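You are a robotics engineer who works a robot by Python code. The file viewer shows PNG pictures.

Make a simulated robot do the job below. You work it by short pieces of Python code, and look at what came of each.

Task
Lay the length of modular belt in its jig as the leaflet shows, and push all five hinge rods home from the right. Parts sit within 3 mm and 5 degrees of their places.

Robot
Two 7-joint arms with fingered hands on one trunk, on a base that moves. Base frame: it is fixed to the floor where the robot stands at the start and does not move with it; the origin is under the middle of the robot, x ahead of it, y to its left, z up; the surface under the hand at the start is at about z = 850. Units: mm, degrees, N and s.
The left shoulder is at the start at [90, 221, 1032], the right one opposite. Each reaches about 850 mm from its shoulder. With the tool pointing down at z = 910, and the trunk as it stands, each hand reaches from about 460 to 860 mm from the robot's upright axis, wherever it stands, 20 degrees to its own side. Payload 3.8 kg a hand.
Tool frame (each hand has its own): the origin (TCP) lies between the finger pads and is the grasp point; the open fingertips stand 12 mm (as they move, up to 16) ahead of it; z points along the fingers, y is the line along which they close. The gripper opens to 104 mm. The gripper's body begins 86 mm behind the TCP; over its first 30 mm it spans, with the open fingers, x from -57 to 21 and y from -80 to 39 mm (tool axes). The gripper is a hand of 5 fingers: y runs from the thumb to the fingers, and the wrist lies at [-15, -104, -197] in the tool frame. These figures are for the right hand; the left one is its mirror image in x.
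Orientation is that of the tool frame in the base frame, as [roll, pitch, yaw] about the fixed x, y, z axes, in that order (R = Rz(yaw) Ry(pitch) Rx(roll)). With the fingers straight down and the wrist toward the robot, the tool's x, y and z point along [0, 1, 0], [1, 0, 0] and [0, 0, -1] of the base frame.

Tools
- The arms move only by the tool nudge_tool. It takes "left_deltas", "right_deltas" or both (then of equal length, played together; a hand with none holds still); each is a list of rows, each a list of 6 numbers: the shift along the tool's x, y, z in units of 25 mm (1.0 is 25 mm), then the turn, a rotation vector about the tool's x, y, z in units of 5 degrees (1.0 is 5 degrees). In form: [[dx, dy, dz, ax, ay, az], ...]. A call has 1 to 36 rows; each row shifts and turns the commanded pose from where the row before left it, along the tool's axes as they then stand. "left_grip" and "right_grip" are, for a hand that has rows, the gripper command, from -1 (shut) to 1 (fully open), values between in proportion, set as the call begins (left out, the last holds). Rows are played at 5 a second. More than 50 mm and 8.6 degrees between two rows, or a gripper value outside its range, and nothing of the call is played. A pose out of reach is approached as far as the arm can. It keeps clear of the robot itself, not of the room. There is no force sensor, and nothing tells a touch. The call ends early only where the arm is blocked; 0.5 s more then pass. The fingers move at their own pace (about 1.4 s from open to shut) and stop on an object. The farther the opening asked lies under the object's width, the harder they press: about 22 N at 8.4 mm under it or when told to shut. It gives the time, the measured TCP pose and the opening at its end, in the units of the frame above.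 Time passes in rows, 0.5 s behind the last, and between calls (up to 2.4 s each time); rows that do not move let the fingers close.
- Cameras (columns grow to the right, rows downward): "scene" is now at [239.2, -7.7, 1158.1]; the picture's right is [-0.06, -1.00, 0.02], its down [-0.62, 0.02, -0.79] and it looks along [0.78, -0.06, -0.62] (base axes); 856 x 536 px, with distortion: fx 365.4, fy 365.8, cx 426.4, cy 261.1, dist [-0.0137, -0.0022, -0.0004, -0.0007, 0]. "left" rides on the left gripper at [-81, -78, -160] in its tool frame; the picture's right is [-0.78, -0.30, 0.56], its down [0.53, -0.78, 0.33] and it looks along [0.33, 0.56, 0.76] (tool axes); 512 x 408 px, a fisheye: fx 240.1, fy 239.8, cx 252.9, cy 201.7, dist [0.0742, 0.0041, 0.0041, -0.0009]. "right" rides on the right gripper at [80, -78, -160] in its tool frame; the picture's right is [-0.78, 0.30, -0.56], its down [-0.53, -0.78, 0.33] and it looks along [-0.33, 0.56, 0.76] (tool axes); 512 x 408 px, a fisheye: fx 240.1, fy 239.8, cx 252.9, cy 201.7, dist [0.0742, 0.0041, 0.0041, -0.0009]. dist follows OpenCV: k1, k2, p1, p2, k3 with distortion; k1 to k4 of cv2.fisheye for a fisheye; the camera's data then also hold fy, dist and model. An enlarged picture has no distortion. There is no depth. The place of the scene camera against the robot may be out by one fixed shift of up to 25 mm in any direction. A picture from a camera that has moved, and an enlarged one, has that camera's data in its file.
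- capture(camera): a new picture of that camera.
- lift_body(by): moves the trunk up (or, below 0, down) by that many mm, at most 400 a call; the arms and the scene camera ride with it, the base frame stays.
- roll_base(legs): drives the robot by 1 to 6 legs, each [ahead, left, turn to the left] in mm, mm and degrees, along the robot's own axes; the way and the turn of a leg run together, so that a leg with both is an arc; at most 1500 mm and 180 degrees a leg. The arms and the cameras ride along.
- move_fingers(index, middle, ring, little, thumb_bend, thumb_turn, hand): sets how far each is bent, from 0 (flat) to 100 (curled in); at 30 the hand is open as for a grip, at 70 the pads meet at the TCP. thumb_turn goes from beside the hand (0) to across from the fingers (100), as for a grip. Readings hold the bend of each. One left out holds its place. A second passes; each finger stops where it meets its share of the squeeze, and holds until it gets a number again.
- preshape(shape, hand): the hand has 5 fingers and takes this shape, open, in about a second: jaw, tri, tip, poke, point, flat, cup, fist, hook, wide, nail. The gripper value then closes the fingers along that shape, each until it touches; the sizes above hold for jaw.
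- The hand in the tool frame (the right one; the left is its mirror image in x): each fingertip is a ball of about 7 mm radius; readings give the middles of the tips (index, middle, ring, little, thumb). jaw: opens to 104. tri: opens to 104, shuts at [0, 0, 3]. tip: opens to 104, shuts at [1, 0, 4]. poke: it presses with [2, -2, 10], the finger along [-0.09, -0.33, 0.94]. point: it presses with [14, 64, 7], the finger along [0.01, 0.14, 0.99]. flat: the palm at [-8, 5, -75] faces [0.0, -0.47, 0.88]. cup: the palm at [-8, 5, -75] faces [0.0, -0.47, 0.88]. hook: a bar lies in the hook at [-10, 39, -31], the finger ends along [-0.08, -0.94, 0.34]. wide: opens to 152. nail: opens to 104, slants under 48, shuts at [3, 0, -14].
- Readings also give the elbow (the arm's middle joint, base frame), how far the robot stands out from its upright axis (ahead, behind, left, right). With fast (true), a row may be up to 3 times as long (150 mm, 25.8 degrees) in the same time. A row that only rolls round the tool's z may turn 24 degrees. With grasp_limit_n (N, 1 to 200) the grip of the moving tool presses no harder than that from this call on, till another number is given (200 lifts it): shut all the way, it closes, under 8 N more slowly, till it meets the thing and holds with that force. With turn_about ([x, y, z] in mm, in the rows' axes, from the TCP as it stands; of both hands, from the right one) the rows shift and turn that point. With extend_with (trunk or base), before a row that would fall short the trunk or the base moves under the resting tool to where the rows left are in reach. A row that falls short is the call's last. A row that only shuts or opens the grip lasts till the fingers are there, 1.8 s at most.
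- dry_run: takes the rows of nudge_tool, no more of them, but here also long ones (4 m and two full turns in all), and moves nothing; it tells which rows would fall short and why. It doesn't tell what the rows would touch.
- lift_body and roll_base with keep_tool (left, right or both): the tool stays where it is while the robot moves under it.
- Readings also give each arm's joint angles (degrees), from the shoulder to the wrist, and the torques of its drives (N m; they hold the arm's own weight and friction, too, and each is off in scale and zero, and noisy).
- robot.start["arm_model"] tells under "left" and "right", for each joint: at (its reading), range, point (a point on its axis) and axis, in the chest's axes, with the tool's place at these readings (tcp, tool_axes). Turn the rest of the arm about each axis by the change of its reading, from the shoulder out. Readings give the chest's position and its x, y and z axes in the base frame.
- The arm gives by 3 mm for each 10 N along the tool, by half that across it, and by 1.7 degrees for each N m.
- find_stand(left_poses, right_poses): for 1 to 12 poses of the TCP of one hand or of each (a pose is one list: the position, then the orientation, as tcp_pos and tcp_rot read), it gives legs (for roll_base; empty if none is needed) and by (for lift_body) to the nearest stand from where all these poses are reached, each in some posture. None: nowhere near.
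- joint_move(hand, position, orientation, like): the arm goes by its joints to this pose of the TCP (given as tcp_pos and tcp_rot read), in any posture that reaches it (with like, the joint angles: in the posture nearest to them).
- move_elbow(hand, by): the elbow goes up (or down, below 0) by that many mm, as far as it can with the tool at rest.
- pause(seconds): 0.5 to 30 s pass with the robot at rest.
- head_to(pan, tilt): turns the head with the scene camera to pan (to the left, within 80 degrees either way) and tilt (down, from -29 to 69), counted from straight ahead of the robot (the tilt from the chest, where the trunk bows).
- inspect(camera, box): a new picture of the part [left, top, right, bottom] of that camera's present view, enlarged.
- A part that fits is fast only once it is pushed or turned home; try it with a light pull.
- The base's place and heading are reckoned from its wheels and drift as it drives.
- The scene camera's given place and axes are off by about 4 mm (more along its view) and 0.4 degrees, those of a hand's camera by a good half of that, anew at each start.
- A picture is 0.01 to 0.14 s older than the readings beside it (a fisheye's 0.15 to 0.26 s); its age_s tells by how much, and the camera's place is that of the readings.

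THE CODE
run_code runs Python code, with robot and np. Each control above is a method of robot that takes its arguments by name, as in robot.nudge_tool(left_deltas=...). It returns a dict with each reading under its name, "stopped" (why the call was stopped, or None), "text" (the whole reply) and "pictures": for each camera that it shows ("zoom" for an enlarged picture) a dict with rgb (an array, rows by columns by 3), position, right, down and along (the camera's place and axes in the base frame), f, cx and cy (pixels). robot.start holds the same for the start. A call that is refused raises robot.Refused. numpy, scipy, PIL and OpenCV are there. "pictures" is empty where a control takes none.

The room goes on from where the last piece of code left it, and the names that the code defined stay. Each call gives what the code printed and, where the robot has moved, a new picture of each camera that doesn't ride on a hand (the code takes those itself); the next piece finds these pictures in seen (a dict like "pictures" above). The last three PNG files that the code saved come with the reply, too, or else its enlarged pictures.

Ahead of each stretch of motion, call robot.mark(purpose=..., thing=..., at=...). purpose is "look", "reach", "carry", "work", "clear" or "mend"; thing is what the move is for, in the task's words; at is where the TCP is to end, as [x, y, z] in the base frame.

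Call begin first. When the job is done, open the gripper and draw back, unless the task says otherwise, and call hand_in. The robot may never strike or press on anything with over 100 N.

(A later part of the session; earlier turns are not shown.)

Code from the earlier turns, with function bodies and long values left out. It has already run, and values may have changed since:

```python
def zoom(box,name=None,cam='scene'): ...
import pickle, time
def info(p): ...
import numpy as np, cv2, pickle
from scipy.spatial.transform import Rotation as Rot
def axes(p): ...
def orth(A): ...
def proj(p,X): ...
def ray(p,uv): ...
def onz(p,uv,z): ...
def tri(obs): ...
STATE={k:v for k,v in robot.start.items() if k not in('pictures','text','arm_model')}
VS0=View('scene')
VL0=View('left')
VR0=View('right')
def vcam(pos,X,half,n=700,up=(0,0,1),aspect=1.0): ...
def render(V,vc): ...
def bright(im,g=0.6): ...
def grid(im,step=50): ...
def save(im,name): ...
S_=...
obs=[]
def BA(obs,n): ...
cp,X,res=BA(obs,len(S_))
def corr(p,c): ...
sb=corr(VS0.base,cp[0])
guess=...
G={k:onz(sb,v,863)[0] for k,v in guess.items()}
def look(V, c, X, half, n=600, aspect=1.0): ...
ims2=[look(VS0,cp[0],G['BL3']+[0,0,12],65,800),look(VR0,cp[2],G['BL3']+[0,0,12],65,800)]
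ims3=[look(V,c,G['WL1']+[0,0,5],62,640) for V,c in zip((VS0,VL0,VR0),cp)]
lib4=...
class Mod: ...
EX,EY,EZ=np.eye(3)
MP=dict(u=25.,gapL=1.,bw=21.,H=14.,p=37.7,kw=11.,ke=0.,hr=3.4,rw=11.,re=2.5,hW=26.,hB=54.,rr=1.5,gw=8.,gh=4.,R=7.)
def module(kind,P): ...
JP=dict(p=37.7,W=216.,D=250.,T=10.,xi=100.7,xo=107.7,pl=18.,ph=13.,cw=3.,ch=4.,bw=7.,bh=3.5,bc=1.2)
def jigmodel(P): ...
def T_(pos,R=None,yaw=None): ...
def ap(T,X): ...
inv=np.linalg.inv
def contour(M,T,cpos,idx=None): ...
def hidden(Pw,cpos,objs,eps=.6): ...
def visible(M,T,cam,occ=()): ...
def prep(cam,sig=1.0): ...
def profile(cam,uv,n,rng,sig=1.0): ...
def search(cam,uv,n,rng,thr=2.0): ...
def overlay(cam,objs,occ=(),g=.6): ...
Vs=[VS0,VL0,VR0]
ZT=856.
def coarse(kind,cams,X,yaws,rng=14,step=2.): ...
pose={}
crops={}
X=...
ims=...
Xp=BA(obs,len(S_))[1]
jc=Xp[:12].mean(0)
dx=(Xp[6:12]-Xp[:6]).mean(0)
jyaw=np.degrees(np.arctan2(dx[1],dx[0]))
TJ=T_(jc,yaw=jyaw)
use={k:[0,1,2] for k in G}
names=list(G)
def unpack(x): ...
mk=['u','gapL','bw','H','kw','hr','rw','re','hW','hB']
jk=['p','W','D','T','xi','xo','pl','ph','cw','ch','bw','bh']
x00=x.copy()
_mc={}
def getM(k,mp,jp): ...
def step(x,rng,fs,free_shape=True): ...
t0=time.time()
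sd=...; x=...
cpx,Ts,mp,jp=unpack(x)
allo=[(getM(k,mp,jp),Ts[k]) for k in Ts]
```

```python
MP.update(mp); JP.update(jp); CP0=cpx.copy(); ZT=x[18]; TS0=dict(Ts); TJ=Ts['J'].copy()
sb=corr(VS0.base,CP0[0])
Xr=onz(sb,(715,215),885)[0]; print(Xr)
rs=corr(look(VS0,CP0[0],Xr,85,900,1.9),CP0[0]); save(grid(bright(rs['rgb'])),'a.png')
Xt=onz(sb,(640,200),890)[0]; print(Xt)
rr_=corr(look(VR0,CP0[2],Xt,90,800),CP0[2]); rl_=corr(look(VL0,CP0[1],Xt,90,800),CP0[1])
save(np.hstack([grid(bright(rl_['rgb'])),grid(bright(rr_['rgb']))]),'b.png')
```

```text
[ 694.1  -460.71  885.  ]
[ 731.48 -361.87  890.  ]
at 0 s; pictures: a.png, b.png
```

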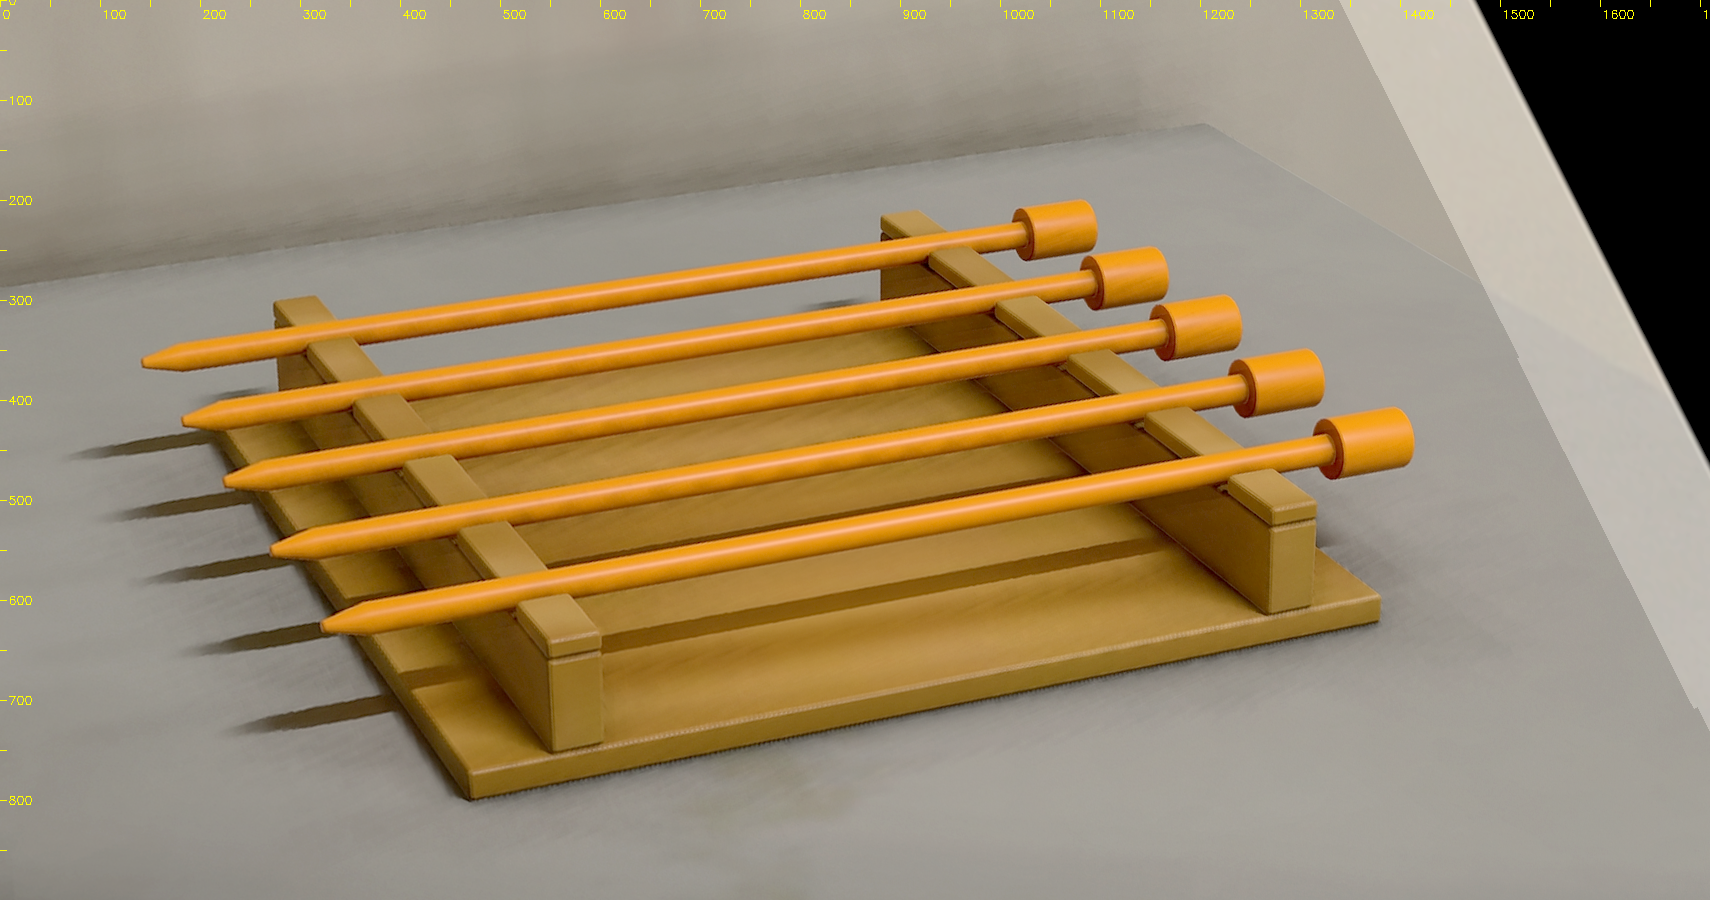

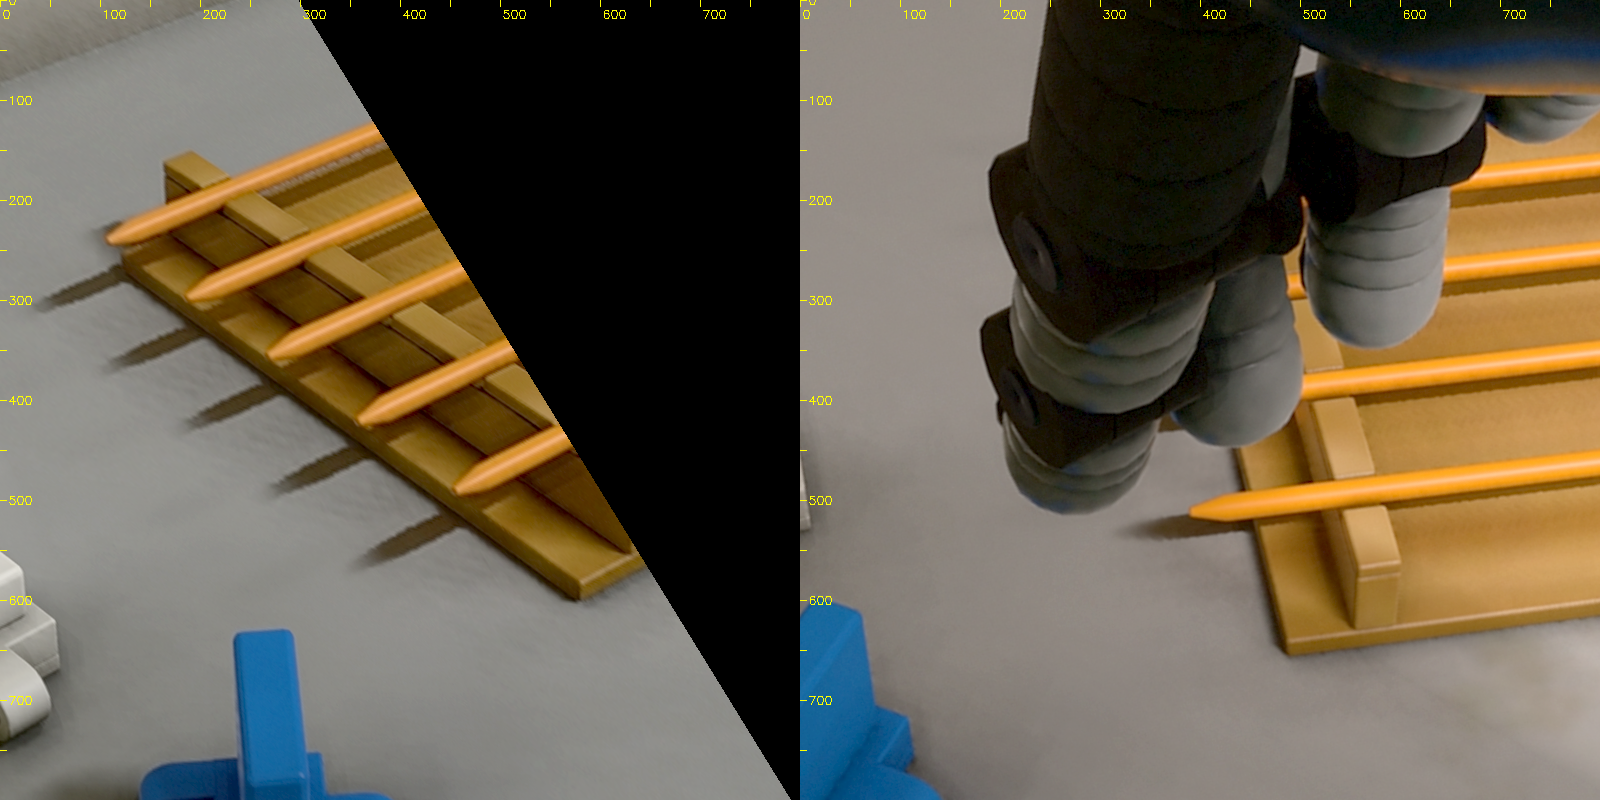

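```python
TJi=inv(TJ)
tipsS=[(323,626),(271,550),(224,481),(183,421),(142,362)]
tipsL=[(455,488),(360,420),(268,356),(189,296),(108,239)]
for a,b in zip(tipsS,tipsL):
    Xq,e=tri([(rs,a),(rl_,b)]); print(Xq,e,ap(TJi,Xq))
Xq,e=tri([(rs,tipsS[0]),(rl_,tipsL[0]),(rr_,(390,512))]); print('3',Xq,e); zr0=Xq[2]
heads=[(1332,453),(1244,387),(1166,331),(1096,281),(1027,235)]
hend=[(1400,437),(1311,377),(1229,323),(1156,275),(1085,227)]
for t,h,e in zip(tipsS,heads,hend):
    a,b,c=onz(rs,[t,h,e],zr0); print(ap(TJi,a),ap(TJi,b),np.linalg.norm(b-a),np.linalg.norm(c-b),np.degrees(np.arctan2(*(b-a)[[1,0]])))
D=np.linalg.norm(onz(rs,(1366,443),zr0)[0]-rs['position']); print('head dia',67*D/rs['f'])
D=np.linalg.norm(onz(rs,(800,543),zr0)[0]-rs['position']); print('rod dia',33*D/rs['f'])
print('rack base',ap(TJi,onz(rs,[(471,800),(1379,622)],ZT)), 'table corner',ap(TJi,onz(rs,[(1208,123),(0,287)],ZT)))
S2=dict(sb)
print('table near edge',ap(TJi,onz(S2,[(21,232),(400,377),(855,486)],ZT)),'left edge',ap(TJi,onz(S2,[(120,184),(232,136)],ZT)))
Lb=corr(VL0.base,CP0[1]); Rb=corr(VR0.base,CP0[2])
for nm,ob in dict(TL=[(Lb,(311/2,106/2)),(S2,(538/2,-2))],BL=[(Lb,(432/2,299/2)),(S2,(502/2,306/2))],BR=[(Lb,(748/2,191/2)),(Rb,(353/2,207/2))],TR=[(Rb,(554/2,34/2)),(S2,(965/2,10/2))],baseR=[(Rb,(455/2,180/2)),(S2,(947/2,307/2))]).items():
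    Xq,e=tri(ob); print(nm,Xq,e,ap(TJi,Xq))
for k in G: T=TJi@TS0[k]; print(k,T[:3,3],round(np.degrees(np.arctan2(T[1,0],T[0,0])),1))
print('robot',ap(TJi,[0,0,0]))
```

```text
[ 709.5  -345.97  882.92] [0.4 0.4] [261.25 172.49 -18.54]
[ 739.77 -358.23  883.55] [0.27 0.27] [260.81 205.15 -17.91]
[ 771.48 -371.64  883.15] [0.06 0.06] [260.88 239.57 -18.31]
[ 800.86 -384.21  883.45] [0.36 0.36] [261.06 271.53 -18.01]
[ 832.41 -397.33  883.37] [0.27 0.27] [260.93 305.7  -18.09]
3 [ 709.12 -345.47  883.21] [0.35 0.52 0.19]
[260.69 171.17 -18.25] [457.16 169.24 -18.25] 196.47972082819066 16.063126325151405 -113.37787179259513
[260.72 205.39 -18.25] [458.22 205.52 -18.25] 197.49905019899774 14.899546038658206 -112.77601707385448
[260.78 239.31 -18.25] [458.56 239.23 -18.25] 197.778460991575 14.198512045266254 -112.83898983810255
[260.82 271.36 -18.25] [458.82 271.7  -18.25] 198.00199953135703 13.622313198573895 -112.71593083680342
[260.74 305.52 -18.25] [458.15 304.15 -18.25] 197.41657004712408 14.177455879329965 -113.21175134991967
head dia 12.918368332199593
rod dia 5.916829559116812
rack base [[279.16 150.13 -45.33]
 [457.6  149.85 -45.33]] table corner [[575.26 434.83 -45.33]
 [255.3  435.58 -45.33]]
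table near edge [[-564.94 -170.3   -45.33]
 [  35.91 -196.89  -45.33]
 [ 401.66 -166.69  -45.33]] left edge [[-576.45  -11.31  -45.33]
 [-571.85  253.06  -45.33]]
TL [1140.9   254.67 1115.67] [2.1 2.1] [-459.67  337.24  214.21]
BL [993.17 309.34 860.73] [1.16 1.16] [-452.79  179.88  -40.73]
BR [821.61 -69.49 862.81] [0.22 0.22] [-37.08 168.63 -38.65]
TR [ 952.57 -130.09 1119.6 ] [0.06 0.06] [-32.   312.83 218.14]
baseR [ 984.4  -146.02  862.71] [0.12 0.12] [-29.65 348.35 -38.75]
WL1 [-175.16  -68.66  -45.33] 88.5
WL2 [-343.37  -78.8   -45.33] 21.9
WL3 [-475.61  -18.99  -45.33] -56.3
WL4 [-515.34  116.81  -45.33] 76.7
WL5 [ 46.45 228.58 -45.33] -5.3
WL6 [-525.25  279.14  -45.33] 80.8
WS1 [-493.51 -121.19  -45.33] 7.3
WS2 [-213.5   123.17  -45.33] -4.0
WS3 [151.96 214.29 -45.33] 3.5
WS4 [ 178.58 -111.94  -45.33] -4.4
BL1 [-334.93   38.4   -45.33] -15.5
BL2 [ 58.46 334.43 -45.33] -8.1
BL3 [174.84 -12.58 -45.33] 86.3
BS1 [-169.28   37.72  -45.33] 8.7
BS2 [172.58 122.03 -45.33] 56.5
robot [ 217.44 -615.65 -901.46]
at 0 s; pictures: none, as the robot has not moved
```

```python
print('leg foot',ap(TJi,onz(S2,[(237,472)],0)),'wall-floor line',ap(TJi,onz(S2,[(148,534),(215,455)],0)))
print('left cam wall-floor',ap(TJi,onz(Lb,[(581/2,580/2),(581/2,800/2)],0)))
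print('right legs',ap(TJi,onz(Rb,[(800/2,735/2),(740/2,710/2),(720/2,812/2)],0)), ap(TJi,onz(S2,[(662,535),(652,447)],150)))
lib5=r'''
AM=robot.start['arm_model']
def rodr(a,t):
    K=np.array([[0,-a[2],a[1]],[a[2],0,-a[0]],[-a[1],a[0],0]]); return np.eye(3)+np.sin(t)*K+(1-np.cos(t))*K@K
ARM={}
for h in ('left','right'):
    m=AM[h]; ax=np.array(m['axis']); ax/=np.linalg.norm(ax,axis=1,keepdims=True)
    ARM[h]=dict(q0=np.array(m['at']),rng=np.array(m['range']),pt=np.array(m['point']),ax=ax,T0=T_(m['tcp'],R=orth(np.array(m['tool_axes']).T)))
def fk(h,q,jac=False):
    A=ARM[h]; R=np.eye(3); t=np.zeros(3); P=[]; Z=[]
    for i in range(7):
        P.append(R@A['pt'][i]+t); Z.append(R@A['ax'][i])
        Ri=rodr(A['ax'][i],np.radians(q[i]-A['q0'][i])); t=t+R@(A['pt'][i]-Ri@A['pt'][i]); R=R@Ri
    T=T_(t,R=R)@A['T0']
    if not jac: return T,np.array(P)
    P=np.array(P); Z=np.array(Z); return T,P,np.r_[np.cross(Z,T[:3,3]-P).T,Z.T]
def chestT(st): return T_(st['chest position'],R=orth(np.array(st['chest axes']).T))
def tcpT(st,h): return T_(st[h+'_tcp_pos'],R=Rot.from_euler('xyz',st[h+'_tcp_rot'],degrees=True).as_matrix())
def ik(h,Tg,q,it=60,mar=4.):
    rg=ARM[h]['rng']; lo=rg[:,0]+mar; hi=rg[:,1]-mar; q=np.clip(np.array(q,float),lo,hi); Wt=np.r_[1,1,1,200,200,200.]
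    for i in range(it):
        T,P,J=fk(h,q,True); e=np.r_[Tg[:3,3]-T[:3,3],Rot.from_matrix(Tg[:3,:3]@T[:3,:3].T).as_rotvec()]*Wt
        if np.linalg.norm(e)<.3: break
        J=J*Wt[:,None]; w=np.ones(7)
        for k in range(2):
            Jw=J*w; dq=np.degrees(w*(Jw.T@np.linalg.solve(Jw@Jw.T+100*np.eye(6),e)))
            bad=((q<=lo+1e-6)&(dq<0))|((q>=hi-1e-6)&(dq>0))
            if not bad.any(): break
            w[bad]=0
        dq*=min(1,20/abs(dq).max()); q=np.clip(q+dq,lo,hi)
    return q,np.linalg.norm(e)
def down(pos,ydir,tilt=0.,roll=0.):
    """tool pose, fingers down, tool y toward ydir (deg); tilt about tool x, roll about tool y"""
    c,s=np.cos(np.radians(ydir)),np.sin(np.radians(ydir))
    R=np.array([[-s,c,0],[c,s,0],[0,0,-1.]]).T
    return T_(pos,R=R@Rot.from_euler('XY',[tilt,roll],degrees=True).as_matrix())
'''
exec(lib5)
st=robot.start
for h in ('left','right'):
    T,P=fk(h,st[h+'_joint angles']); print(chestT(st)@T-tcpT(st,h)); print(ap(chestT(st),P)); print(ap(inv(T),P[5:]))
print(down([0,0,0],0)[:3,:3], tcpT(st,'left')[:3,:3])
def pr(T): return [*np.round(T[:3,3],1).tolist(),*np.round(Rot.from_matrix(T[:3,:3]).as_euler('xyz',degrees=True),1).tolist()]
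def myaw(T): return np.degrees(np.arctan2(T[1,0],T[0,0]))
for k in G:
    T=TJi@TS0[k]; h='left' if T[0,3]<0 else 'right'
    for s in (90,-90):
        yd=(myaw(T)+s+180)%360-180
        if -160<yd<-30: continue
        Tg=TJ@down(T[:3,3]+[0,0,27 if k[0]=='W' else 40],yd)
        r=robot.find_stand(**{h+'_poses':[pr(Tg)]}); print(k,h,round(yd),r['text'].replace('\n',' | '))
```

```text
leg foot [[-532.17 -130.45 -901.46]] wall-floor line [[-639.78 -336.16 -901.46]
 [-628.68 -115.05 -901.46]]
left cam wall-floor [[-643.61 -155.48 -901.46]
 [-634.7  -765.51 -901.46]]
right legs [[2882.   1154.07 -901.46]
 [2189.91  911.31 -901.46]
 [2354.24  463.8  -901.46]] [[ 567.07   61.73 -751.46]
 [ 567.91  278.35 -751.46]]
[[ 0.    0.   -0.   -1.92]
 [ 0.   -0.    0.   -0.49]
 [ 0.   -0.    0.   -0.61]
 [ 0.    0.    0.    0.  ]]
[[  88.44  152.2  1031.81]
 [  88.44  221.2  1031.81]
 [ 161.6   269.34 1027.67]
 [ 343.72  365.87 1040.42]
 [ 400.25  318.29 1120.58]
 [ 465.45  186.67 1288.42]
 [ 498.54  186.65 1244.44]]
[[  15.03 -104.49 -197.2 ]
 [  15.02  -71.35 -153.26]]
[[ 0.   -0.   -0.   -1.75]
 [-0.   -0.   -0.    0.65]
 [-0.   -0.    0.    0.44]
 [ 0.    0.    0.    0.  ]]
[[  88.44 -152.   1031.81]
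 [  88.44 -221.   1031.81]
 [  92.24 -290.49 1085.02]
 [ 124.68 -440.97 1222.68]
 [ 211.08 -392.02 1267.7 ]
 [ 375.11 -249.44 1317.85]
 [ 408.22 -249.49 1273.88]]
[[ -15.01 -104.39 -197.26]
 [ -15.01  -71.26 -153.3 ]]
[[ 0.  1.  0.]
 [ 1.  0.  0.]
 [ 0.  0. -1.]] [[-0.  1.  0.]
 [ 1.  0.  0.]
 [ 0.  0. -1.]]
WL1 left 178 legs: [[75.0, 0.0, 0.0]] | by: 0.0
WL1 left -2 legs: [[150.0, 0.0, 0.0]] | by: 0.0
WL2 left 112 legs: [[75.0, 0.0, 0.0]] | by: 0.0
WL3 left 34 legs: [[300.0, 75.0, 0.0]] | by: 0.0
WL4 left 167 legs: [[300.0, 75.0, 0.0]] | by: 0.0
WL4 left -13 legs: [[375.0, 150.0, 0.0], [0.0, 0.0, -30.0]] | by: 0.0
WL5 right 85 legs: [[150.0, 0.0, 0.0]] | by: -100.0
WL6 left 171 legs: [[375.0, 150.0, 0.0], [0.0, 0.0, -30.0]] | by: 0.0
WL6 left -9 legs: [[450.0, 300.0, 0.0], [0.0, 0.0, -60.0]] | by: 100.0
WS1 left 97 legs: [[150.0, 0.0, 0.0]] | by: 0.0
WS2 left 86 legs: [[225.0, 0.0, 0.0]] | by: 0.0
WS3 right 93 legs: [[150.0, 0.0, 0.0]] | by: 0.0
WS4 right 86 legs: [] | by: 0.0
BL1 left 75 legs: [[150.0, 75.0, 0.0]] | by: -100.0
BL2 right 82 legs: [[300.0, 75.0, 0.0]] | by: 0.0
BL3 right 176 legs: [] | by: 0.0
BL3 right -4 legs: [[75.0, 0.0, 0.0]] | by: 0.0
BS1 left 99 legs: [[75.0, 0.0, 0.0]] | by: 0.0
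BS2 right 147 legs: [[75.0, 0.0, 0.0]] | by: 0.0
at 0 s; pictures: scene
```

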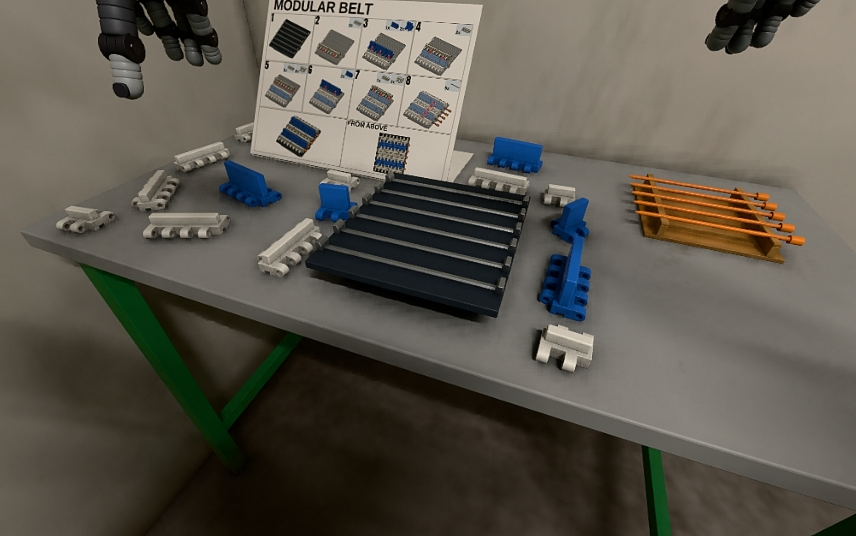

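```python
TC0=chestT(robot.start)
ROWY=[(i-2.5)*JP['p'] for i in range(6)]
MJ={k:TJi@TS0[k] for k in G}
def ikbest(h,Tg,n=12,seed=0):
    rs_=np.random.RandomState(seed); out=[]
    q0s=[ARM['left']['q0']*( [1,1,1,1,1,1,1] if h=='left' else [1,1,-1,1,-1,1,-1])]+[rs_.uniform(ARM[h]['rng'][:,0],ARM[h]['rng'][:,1]) for i in range(n)]
    for q0 in q0s:
        q,e=ik(h,Tg,q0)
        if e<1: out.append(q)
    return out
def check(stand,items,TC=TC0):
    TW=T_([stand[0],stand[1],-TJ[2,3]],yaw=stand[2])@TC
    for nm,h,Tg in items:
        sols=ikbest(h,inv(TW)@Tg)
        w=ap(Tg,[15 if h=='left' else -15,-104.4,-197.2]); sh=ap(TW,ARM[h]['pt'][1])
        print(nm,h,len(sols),'wrist',np.round(w),'dist',round(np.linalg.norm(w-sh)), [np.round(ap(TW,fk(h,q)[1][3])).tolist() for q in sols[:1]],np.round(sols[0]) if sols else '')
def gp(k,yd): return down(MJ[k][:3,3]+[0,0,27 if k[0]=='W' else 40],yd)
A_items=[('WL1','left',gp('WL1',178.5)),('WL1b','left',gp('WL1',-1.5)),('WL2','left',gp('WL2',112)),('BS1','left',gp('BS1',99)),('BL3','right',gp('BL3',176)),('BL3b','right',gp('BL3',-4)),('BS2','right',gp('BS2',146.5)),('WL5','right',gp('WL5',85)),
 ('r1L','left',down([-50,ROWY[0],27],90)),('r1R','left',down([50,ROWY[0],27],90)),('r1R','right',down([50,ROWY[0],27],90)),('r2C','right',down([0,ROWY[1],40],90))]
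check((-50,-560,90),A_items)
```

```text
WL1 left 2 wrist [-71. -86. 179.] dist 437 [[-362.0, -221.0, 253.0]] [ 135.   23. -113.  102.  100. -109.  158.]
WL1b left 6 wrist [-279.  -51.  179.] dist 423 [[-453.0, -275.0, 11.0]] [ 69.  42. -34. 105.  94. -95. -39.]
WL2 left 5 wrist [-318. -181.  179.] dist 298 [[-552.0, -396.0, 92.0]] [ 63.  77. -35. 134.  57. -93.  69.]
BS1 left 7 wrist [-168.  -68.  192.] dist 421 [[-414.0, -230.0, 45.0]] [  83.   34.  -52.  106.   41. -102.   59.]
BL3 right 6 wrist [280.  -5. 192.] dist 483 [[94.0, -251.0, 308.0]] [ 150.  -19.  141.   89. -107.  -90. -133.]
BL3b right 1 wrist [ 70. -20. 192.] dist 467 [[312.0, -239.0, 240.0]] [ 135.   34. -116.   94.  -88.  110.  -35.]
BS2 right 7 wrist [268.  77. 192.] dist 560 [[106.0, -189.0, 84.0]] [  93.  -17.   54.   63.  -23. -109.  -79.]
WL5 right 6 wrist [ 52. 123. 179.] dist 608 [[100.0, -190.0, 89.0]] [ 92. -15.  10.  36. -22. -75.  12.]
r1L left 3 wrist [ -65. -199.  224.] dist 354 [[-370.0, -197.0, 100.0]] [  98.   25.  -65.  122.   54. -111.   81.]
r1R left 3 wrist [  35. -199.  224.] dist 420 [[-277.0, -178.0, 121.0]] [ 103.    7.  -72.  106.   52. -110.   86.]
r1R right 4 wrist [  65. -199.  224.] dist 307 [[349.0, -336.0, 320.0]] [ 165.   42. -129.  132.  -94.   61.  -94.]
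r2C right 4 wrist [  15. -161.  237.] dist 363 [[281.0, -316.0, 353.0]] [ 166.   27. -130.  120.  -86.   55.  -95.]
at 0 s; pictures: none, as the robot has not moved
```

```python
KEYS=[k for k in STATE if k not in('stopped',)]
LOG=[]
def upd(r):
    for k in r:
        if k not in('pictures','text'): STATE[k]=r[k]
    LOG.append(dict(STATE))
    if r.get('stopped'): print('STOPPED:',r['stopped']); print(r['text'])
    return r
robot.mark(purpose='reach',thing='first long white module',at=[656,150,960])
r=upd(robot.lift_body(by=110)); print(r['text'])
```

```text
time_s: 1.9
left_tcp_pos: [573.9, 171.8, 1199.8]
left_tcp_rot: [-179.7, 0.1, 90.0]
left_finger_gap: 103.6
left_shape: jaw
left_bend: [30.0, 30.0, 30.0, 30.0, 30.0, 97.0]
left_fingertips: [[-6.0, 57.8, 2.9], [10.7, 59.2, 3.3], [28.0, 60.8, -0.3], [42.8, 57.5, -19.4], [0.5, -59.7, 1.8]]
left_joint angles: [89.6, 25.4, -33.1, 88.3, 44.7, -114.2, 31.8]
left_joint torques: [17.3, 0.01, 4.82, 2.07, -0.46, 0.59, -0.2]
left_elbow: [316.0, 335.0, 1142.9]
right_tcp_pos: [482.1, -236.2, 1228.7]
right_tcp_rot: [-179.7, 0.0, 90.1]
right_finger_gap: 103.6
right_shape: jaw
right_bend: [30.0, 30.0, 30.0, 30.0, 30.0, 97.0]
right_fingertips: [[6.1, 58.3, 3.2], [-11.0, 59.1, 3.9], [-27.9, 59.3, 0.7], [-43.0, 57.3, -18.7], [-0.6, -58.7, 1.8]]
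right_joint angles: [-2.0, 132.7, 38.0, 104.1, 114.8, -68.7, 38.8]
right_joint torques: [13.69, 4.79, 5.11, -6.8, -0.14, 0.7, -0.06]
right_elbow: [104.9, -423.1, 1359.3]
trunk travel left (down, up): [-235.0, 221.0]
robot x, y, heading: [-1.7, 2.2, -0.1]
stands out: [650.0, 316.0, 409.0, 504.0]
chest position: [9.5, -0.0, 1160.0]
chest axes: [[0.9911, 0.0, -0.1329], [0.0, 1.0, 0.0], [0.1329, 0.0, 0.9911]]
head pan, tilt: [-3.8, 21.8]
at 2 s; pictures: scene
```

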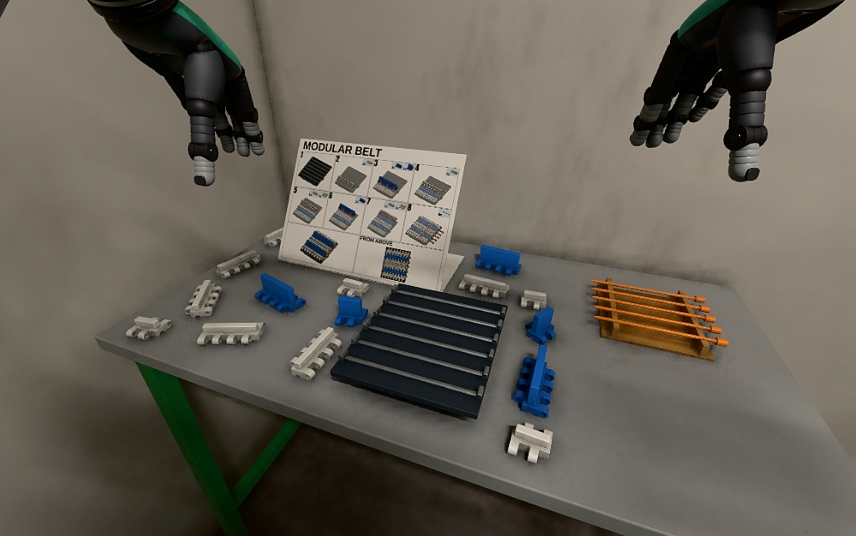

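```python
lib6=r'''
def camT(p): return T_(p['position'],R=orth(axes(p)).T)
def withT(p,T):
    q=dict(p); q['position']=T[:3,3].copy(); q['right'],q['down'],q['along']=T[:3,:3].T.copy(); return q
def pert(T,d):
    T=T.copy(); T[:3,3]+=d[:3]; T[:3,:3]=Rot.from_rotvec(np.radians(d[3:6])).as_matrix()@T[:3,:3]; return T
def diff(T,T0): return np.r_[T[:3,3]-T0[:3,3],np.degrees(Rot.from_matrix(T[:3,:3]@T0[:3,:3].T).as_rotvec())]
def E_(d): return T_(d[:3],R=Rot.from_rotvec(np.radians(d[3:6])).as_matrix())
def camW(cam,base,TB=None):
    """best guess of a camera's pose in the jig frame, from its readings"""
    TB=CAL['TB'] if TB is None else TB
    T=camT(base)
    if cam=='scene': T=T.copy(); T[:3,3]+=CAL['shift']
    return TB@T@E_(CAL[cam])
class Shot:
    def __init__(s,cam):
        s.cam=cam; s.base=robot.capture(camera=cam)['pictures'][cam]; s.state=dict(STATE); s.z=[]; s.stand=CAL['stand']
        s.T=camW(cam,s.base); s.T0=s.T.copy(); s.H=None; s.tiles=s.z
    def box(s,Xw,pad=0):
        c=withT(s.base,s.T); Xw=np.atleast_2d(Xw); uv=proj(c,Xw)
        fr=((Xw-c['position'])@c['along'])/np.linalg.norm(Xw-c['position'],axis=1)>.3
        if not fr.any(): return None
        uv=uv[fr]; return np.r_[uv.min(0)-pad,uv.max(0)+pad]
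    def grab(s,b):
        H,W=s.base['rgb'].shape[:2]
        b=[int(max(b[0],0)),int(max(b[1],0)),int(np.ceil(min(b[2],W))),int(np.ceil(min(b[3],H)))]
        if b[2]-b[0]<12 or b[3]-b[1]<12: return None
        try: p=robot.inspect(camera=s.cam,box=b)['pictures']['zoom']
        except robot.Refused as e: print('refused',b,e); return None
        s.z.append(p); return p
    def cover(s,Xw,pad=6,tile=None,minb=None):
        b=s.box(Xw,pad)
        if b is None: return
        H,W=s.base['rgb'].shape[:2]; b=np.r_[np.maximum(b[:2],0),np.minimum(b[2:],[W,H])]
        if b[2]-b[0]<10 or b[3]-b[1]<10: return
        tw,th=tile or ((214,134) if s.cam=='scene' else (120,120))
        nx=int(np.ceil((b[2]-b[0])/tw)); ny=int(np.ceil((b[3]-b[1])/th)); dx=(b[2]-b[0])/nx; dy=(b[3]-b[1])/ny
        mw,mh=minb or ((130,82) if s.cam=='scene' else (70,70))
        for j in range(ny):
            for i in range(nx):
                cx=b[0]+(i+.5)*dx; cy=b[1]+(j+.5)*dy; w=max(dx+8,mw)/2; h=max(dy+8,mh)/2
                s.grab([cx-w,cy-h,cx+w,cy+h])
    def cams(s): 
        for p in s.z: prep(p)
        return [withT(p,s.T) for p in s.z]
    def view(s,X,half,n=700,aspect=1.0,up=(0,0,1)):
        class V: pass
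        V.base=withT(s.base,s.T); V.tiles=[withT(p,s.T) for p in s.z]
        return render(V,vcam(s.T[:3,3],X,half,n,up=up,aspect=aspect))
def Mof(k): return rodmodel() if k.startswith('rod') else getM(k,MP,JP)
def corners(k,T=None):
    M=Mof(k); T=OBJ[k] if T is None else T; lo=M.C.min(0)-4; hi=M.C.max(0)+4
    return ap(T,[[a,b,c] for a in np.linspace(lo[0],hi[0],3) for b in np.linspace(lo[1],hi[1],3) for c in(lo[2],hi[2])])
def caphid(Pw,cpos,caps):
    hid=np.zeros(len(Pw),bool); d=cpos-Pw; D=np.linalg.norm(d,axis=1); d=d/D[:,None]
    for c,r in caps:
        t=((c-Pw)*d).sum(1); e=np.linalg.norm(c-Pw-d*np.clip(t,0,D-5)[:,None],axis=1); hid|=(e<r)&(t>-r*.3)
    return hid
def measure(sh,k,rng,objs,caps=(),tags=None):
    M=Mof(k); T=objs[k]; cp_=sh.T[:3,3]; P,ok,sil=contour(M,T,cp_); Pw=ap(T,P)
    if tags is not None: ok=ok&np.isin(M.tag,tags)
    idx=np.where(ok)[0]; cams=sh.cams(); best=np.full(len(idx),-1); sc=np.zeros(len(idx))
    for j,c in enumerate(cams):
        uv=proj(c,Pw[idx]); H,W=c['rgb'].shape[:2]; m=np.minimum(np.minimum(uv[:,0],W-uv[:,0]),np.minimum(uv[:,1],H-uv[:,1]))
        s_=np.where((m>8)&((Pw[idx]-cp_)@c['along']>20),np.minimum(m,30)*c['f'],0); b=s_>sc; best[b]=j; sc[b]=s_[b]
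    idx=idx[best>=0]; best=best[best>=0]
    if not len(idx): return []
    h=hidden(Pw[idx],cp_,[(Mof(j),objs[j]) for j in objs]+EXTRA)|caphid(Pw[idx],cp_,caps); idx=idx[~h]; best=best[~h]; out=[]
    for j in set(best):
        c=cams[j]; ii=idx[best==j]; uv=proj(c,Pw[ii]); t2=proj(c,Pw[ii]+M.t[ii]@T[:3,:3].T*.5)-uv; t2/=np.linalg.norm(t2,axis=1,keepdims=True)
        n=np.c_[-t2[:,1],t2[:,0]]; ppm=np.median(c['f']/((Pw[ii]-cp_)@c['along']))
        off,g,ok=search(c,uv,n,int(np.clip(np.ceil(rng*ppm),3,40)))
        if ok.any(): out.append(dict(sh=sh,k=k,j=j,idx=ii[ok],tg=(uv+n*off[:,None])[ok],n=n[ok],w=np.where(sil[ii][ok],1,.7),ppm=ppm,ntot=len(ii)))
    return out
def resid(d,objs):
    sh=d['sh']; c=withT(sh.z[d['j']],sh.T); T=objs[d['k']]
    P=ap(T,contour(Mof(d['k']),T,c['position'],d['idx'])[0]); A=sh.T[:3,:3]; q=(P-c['position'])@A; n=d['n']
    r=((proj(c,P)-d['tg'])*n).sum(1)
    g=np.c_[n[:,0]/q[:,2],n[:,1]/q[:,2],-(n[:,0]*q[:,0]+n[:,1]*q[:,1])/q[:,2]**2]*c['f']@A.T
    Jc=-np.c_[g,np.radians(np.cross(P-c['position'],g))]; Jo=np.c_[g,np.radians(np.cross(P-T[:3,3],g))]
    return r,Jc,Jo
def fit(shots,use,free={},objs=None,sched=(3,2,1.4,1,.7,.6),csig=(1.5,.3),caps=None,verbose=True,mu=None):
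    """use: names measured; free: name -> 6 sigmas. Camera poses are always free, with a prior."""
    objs=OBJ if objs is None else objs; fk_=list(free); n=6*(len(shots)+len(fk_))
    mu={k:objs[k].copy() for k in fk_} if mu is None else mu
    sg=np.concatenate([np.r_[[csig[0]]*3,[csig[1]]*3] for s in shots]+[np.asarray(free[k],float) for k in fk_])
    for rng in sched:
        data=[]
        for s in shots:
            cs=caps if caps is not None else handcaps(s)
            for k in use: data+=measure(s,k,rng,objs,cs)
        for it in range(4):
            Hs=np.zeros((n,n)); b=np.zeros(n); stat={}
            for d in data:
                r,Jc,Jo=resid(d,objs); s0=np.hypot(1.2,.2*d['ppm']); fs=max(rng*d['ppm']*.3,.8); w=d['w']**2/(1+(r/fs)**2)/s0**2
                i=6*shots.index(d['sh']); cols=list(range(i,i+6)); J=Jc
                if d['k'] in free: i=6*(len(shots)+fk_.index(d['k'])); cols+=list(range(i,i+6)); J=np.c_[Jc,Jo]
                Hs[np.ix_(cols,cols)]+=J.T@(J*w[:,None]); b[cols]-=J.T@(w*r)
                stat.setdefault((d['sh'].cam,d['k']),[]).append(abs(r)/d['ppm'])
            e=np.concatenate([diff(s.T,s.T0) for s in shots]+[diff(objs[k],mu[k]) for k in fk_])
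            Cv=inv(Hs+np.diag(1/sg**2)); dx=Cv@(b-e/sg**2)
            for i,s in enumerate(shots): s.T=pert(s.T,dx[6*i:6*i+6]); s.H=Hs[6*i:6*i+6,6*i:6*i+6]
            for i,k in enumerate(fk_): objs[k]=pert(objs[k],dx[6*(len(shots)+i):][:6])
    if verbose:
        print(' '.join('%s/%s:%d,%.2f'%(a[0],k,len(np.concatenate(v)),np.median(np.concatenate(v))) for (a,k),v in stat.items()))
        for s in shots: print(' cam',s.cam,diff(s.T,s.T0))
    sd=np.sqrt(np.diag(Cv)); return {k:sd[6*(len(shots)+i):][:6] for i,k in enumerate(fk_)}
def show(sh,X,half,names=None,n=700,aspect=1.0,objs=None,up=(0,0,1)):
    objs=OBJ if objs is None else objs; v=sh.view(X,half,n,aspect,up); names=list(objs) if names is None else names
    return overlay(v,[(Mof(k),objs[k]) for k in names],[(Mof(k),objs[k]) for k in objs if k not in names])
def handcaps(s): return []
'''
exec(lib6)
EXTRA=[]
OBJ={k:TJi@TS0[k] for k in TS0}
# first shots as calibration data
CAL=dict(TB=TJi.copy(),stand=0,shift=np.zeros(3),scene=np.zeros(6),left=np.zeros(6),right=np.zeros(6))
SH=[]
for V,c in zip(Vs,CP0):
    s=Shot.__new__(Shot); s.cam=V.cam; s.base=V.base; s.state=V.state; s.z=V.tiles; s.stand=0
    s.T=TJi@camT(corr(V.base,c)); s.T0=s.T.copy(); SH.append(s)
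    if V.cam=='scene':
        CAL['shift']=c[:3].copy(); T=camT(V.base); T[:3,3]+=c[:3]
    else: T=camT(V.base)
    E=inv(TJi@T)@s.T; CAL[V.cam]=np.r_[E[:3,3],np.degrees(Rot.from_matrix(E[:3,:3]).as_rotvec())]
print(CAL)
t0=time.time()
stat0=['J','WL1','WL5','WS2','WS3','WS4','BL2','BL3','BS1','BS2']
for s in SH: fit([s],stat0,sched=(.7,.6))
new=[]
for cam in ('scene','left','right'):
    s=Shot(cam); s.cover(np.concatenate([corners(k) for k in stat0]),tile=(160,100) if cam=='scene' else (90,90)); print(len(s.z),time.time()-t0)
    fit([s],stat0,csig=(4,.5),sched=(6,4,3,2,1.4,1,.7,.6)); new.append(s)
SH+=new
save(np.hstack([show(s,[0,30,0],230,n=640) for s in new]),'a.png')
```

```text
{'TB': array([[  -0.39,   -0.92,   -0.  ,  217.44],
       [   0.92,   -0.39,    0.  , -615.65],
       [   0.  ,    0.  ,    1.  , -901.46],
       [   0.  ,    0.  ,    0.  ,    1.  ]]), 'stand': 0, 'shift': array([14.14,  5.04, -6.31]), 'scene': array([-0.  ,  0.  ,  0.  ,  0.2 , -0.36, -0.47]), 'left': array([2.76, 1.74, 2.23, 0.  , 0.11, 0.01]), 'right': array([ 1.98, -1.98, -2.79, -0.21,  0.32,  0.  ])}
s/J:405,0.12 s/WL1:178,0.11 s/WL5:116,0.14 s/WS2:64,0.13 s/WS3:69,0.18 s/WS4:85,0.14 s/BL2:151,0.10 s/BL3:251,0.12 s/BS1:90,0.07 s/BS2:108,0.10
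 cam scene [ 0.08  0.04 -0.03  0.    0.    0.01]
l/J:357,0.06 l/WL1:228,0.10 l/WL5:129,0.18 l/WS2:111,0.18 l/WS3:107,0.15 l/BL2:127,0.18 l/BL3:102,0.12 l/BS1:85,0.08 l/BS2:141,0.17
 cam left [ 0.15  0.07  0.15 -0.02  0.02  0.01]
r/J:395,0.07 r/WL1:144,0.16 r/WL5:195,0.19 r/WS2:120,0.19 r/WS3:84,0.14 r/WS4:91,0.11 r/BL2:168,0.23 r/BL3:241,0.09 r/BS1:115,0.13 r/BS2:107,0.09
 cam right [-0.09  0.02  0.08 -0.   -0.01 -0.  ]
6 16.461999893188477
s/J:396,0.14 s/WL1:211,0.12 s/WL5:140,0.20 s/WS2:98,0.19 s/WS3:78,0.17 s/WS4:88,0.13 s/BL2:156,0.15 s/BL3:274,0.12 s/BS1:103,0.09 s/BS2:114,0.10
 cam scene [ 0.06 -0.19 -0.58  0.02  0.01  0.01]
9 34.71572828292847
l/J:368,0.10 l/WL1:222,0.12 l/WL5:147,0.22 l/WS2:119,0.32 l/WS3:115,0.22 l/WS4:55,0.20 l/BL2:126,0.18 l/BL3:174,0.30 l/BS1:82,0.14 l/BS2:139,0.20
 cam left [ 0.72 -3.3  -0.38 -0.06 -0.05 -0.04]
9 52.131312131881714
r/J:392,0.13 r/WL1:164,0.16 r/WL5:210,0.29 r/WS2:122,0.24 r/WS3:89,0.16 r/WS4:91,0.11 r/BL2:167,0.27 r/BL3:246,0.20 r/BS1:111,0.25 r/BS2:120,0.14
 cam right [ 0.19 -2.75 -1.08 -0.12  0.04  0.1 ]
at 2 s; pictures: a.png
```

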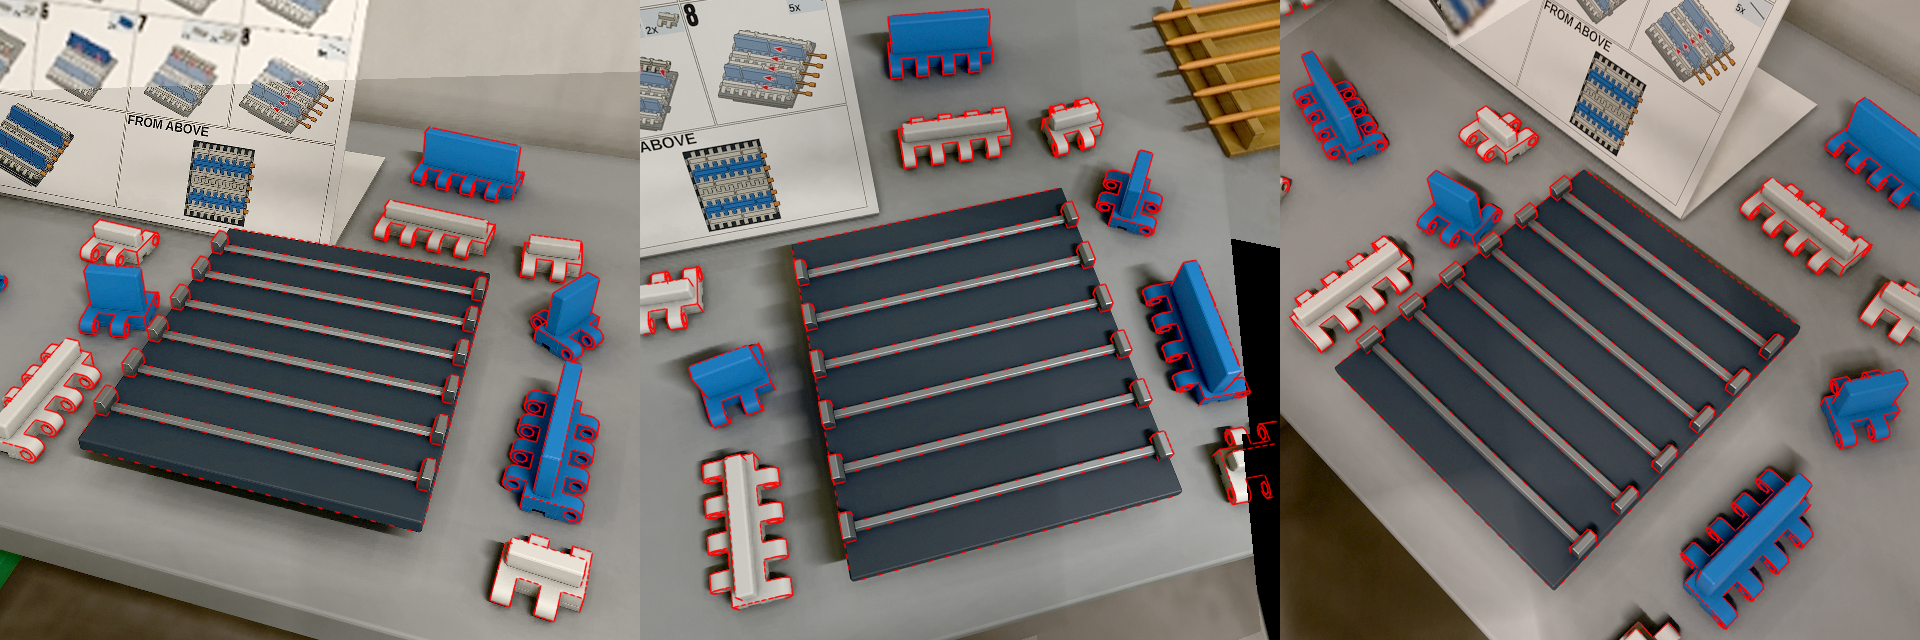

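```python
for s in SH:
    if s.cam!='scene':
        E=inv(tcpT(s.state,s.cam))@camT(s.base); print(s.cam,E[:3,3],Rot.from_matrix(E[:3,:3]).as_rotvec(degrees=True),s.base['age_s'],s.base['position'])
r=robot.capture(camera='left'); print(r['text'],r.keys(),info(r['pictures']['left']))
r=robot.dry_run(left_deltas=[[0,0,1,0,0,0]]); print(r['text'],r.keys())
print(open('now.json').read()[:1500])
```

```text
left [ -80.27  -77.24 -162.  ] [ -38.55  -38.46 -143.55] 0.185 [ 494.5   91.7 1253.7]
right [  81.3  -77.3 -160.9] [-38.49  38.46 143.66] 0.238 [ 403.9 -154.  1281. ]
left [ -80.78  -77.15 -161.76] [ -38.71  -38.61 -143.57] 0.174 [ 497.6   91.3 1362.1]
right [  81.43  -77.11 -162.4 ] [-38.75  38.5  143.76] 0.227 [ 405.7 -154.9 1391.5]
taken dict_keys(['stopped', 'text', 'taken', 'pictures']) ({'position': array([ 497.6,   91.3, 1362.1]), 'right': array([-0.3 , -0.78, -0.56]), 'down': array([-0.78,  0.53, -0.33]), 'along': array([ 0.55,  0.33, -0.76]), 'f': 240.1, 'cx': 252.9, 'cy': 201.7, 'fy': 239.8, 'dist': array([ 0.07,  0.  ,  0.  , -0.  ]), 'model': 'fisheye', 'age_s': 0.174}, (408, 512, 3))
every row is in reach
left fingertips at the last pose, as now bent (base frame): [[630.0, 166.0, 1174.0], [631.0, 183.0, 1173.0], [632.0, 200.0, 1177.0], [629.0, 215.0, 1196.0], [513.0, 172.0, 1175.0]] dict_keys(['stopped', 'text', 'every row is in reach', 'left fingertips at the last pose, as now bent (base frame)', 'pictures'])
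{"scene": "pics/138_scene"}
at 2 s; pictures: scene
```

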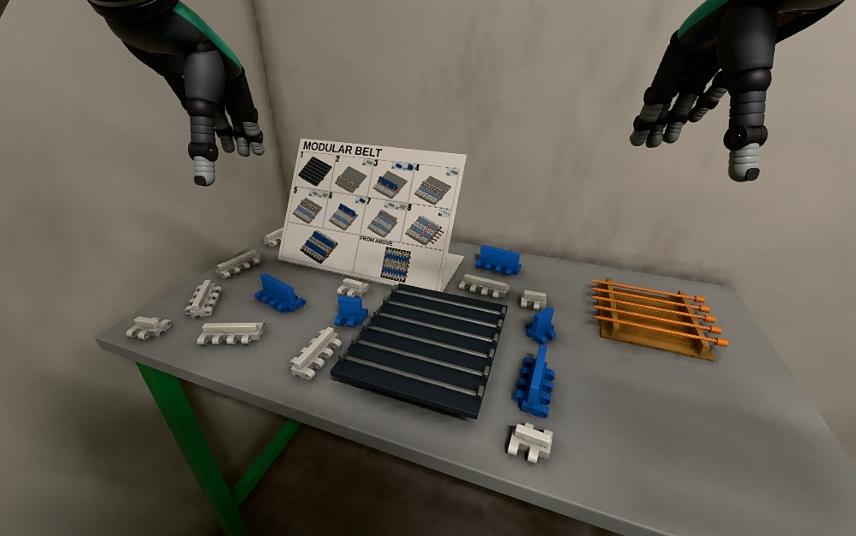

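```python
r=upd(robot.pause(seconds=0.5)); 
for k in ('time_s','left_tcp_pos','left_tcp_rot','right_tcp_pos','right_tcp_rot','left_joint angles','chest position'): print(k,LOG[-2][k],LOG[-1][k])
new2=[]
for cam in ('left','right'):
    s=Shot(cam); s.cover(np.concatenate([corners(k) for k in stat0]),tile=(90,90))
    fit([s],stat0,csig=(4,.5),sched=(6,4,3,2,1.4,1,.7,.6)); new2.append(s)
    E=inv(tcpT(s.state,s.cam))@camT(s.base); print(s.cam,E[:3,3],Rot.from_matrix(E[:3,:3]).as_rotvec(degrees=True),s.base['age_s'],s.base['position'])
for a,b in zip(new[1:],new2): print(diff(b.T,a.T),diff(b.T0,a.T0), np.sqrt(np.diag(inv(b.H))))
```

```text
time_s 1.9 2.4
left_tcp_pos [573.9, 171.8, 1199.8] [571.8, 172.6, 1200.7]
left_tcp_rot [-179.7, 0.1, 90.0] [-179.9, 0.0, 90.0]
right_tcp_pos [482.1, -236.2, 1228.7] [480.6, -234.8, 1229.6]
right_tcp_rot [-179.7, 0.0, 90.1] [-179.8, 0.0, 90.1]
left_joint angles [89.6, 25.4, -33.1, 88.3, 44.7, -114.2, 31.8] [89.7, 25.4, -33.1, 88.3, 44.7, -114.3, 31.9]
chest position [9.5, -0.0, 1160.0] [7.7, 0.6, 1161.1]
l/J:367,0.11 l/WL1:224,0.12 l/WL5:148,0.21 l/WS2:119,0.30 l/WS3:114,0.20 l/WS4:53,0.21 l/BL2:127,0.19 l/BL3:170,0.29 l/BS1:81,0.14 l/BS2:138,0.19
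 cam left [-0.1  -1.01  0.6  -0.04  0.    0.03]
left [ -81.2   -76.58 -161.77] [ -38.48  -38.54 -143.6 ] 0.184 [ 495.5   91.4 1362.6]
r/J:388,0.13 r/WL1:158,0.16 r/WL5:208,0.27 r/WS2:122,0.28 r/WS3:89,0.14 r/WS4:91,0.09 r/BL2:166,0.24 r/BL3:241,0.21 r/BS1:111,0.23 r/BS2:118,0.14
 cam right [-0.4  -0.47  0.82 -0.12  0.01 -0.04]
right [  80.63  -76.02 -160.14] [-38.66  38.54 143.67] 0.237 [ 405.  -154.3 1390. ]
[-0.1   0.32  1.48  0.13  0.06  0.01] [ 0.72 -1.97  0.5   0.11  0.   -0.06] [0.27 0.19 0.13 0.02 0.03 0.01]
[-0.86  1.39  0.41  0.08  0.04 -0.03] [-0.28 -0.89 -1.5   0.09  0.07  0.11] [0.26 0.22 0.24 0.03 0.03 0.01]
at 2 s; pictures: scene, 187_zoom.png, 188_zoom.png, 189_zoom.png
```

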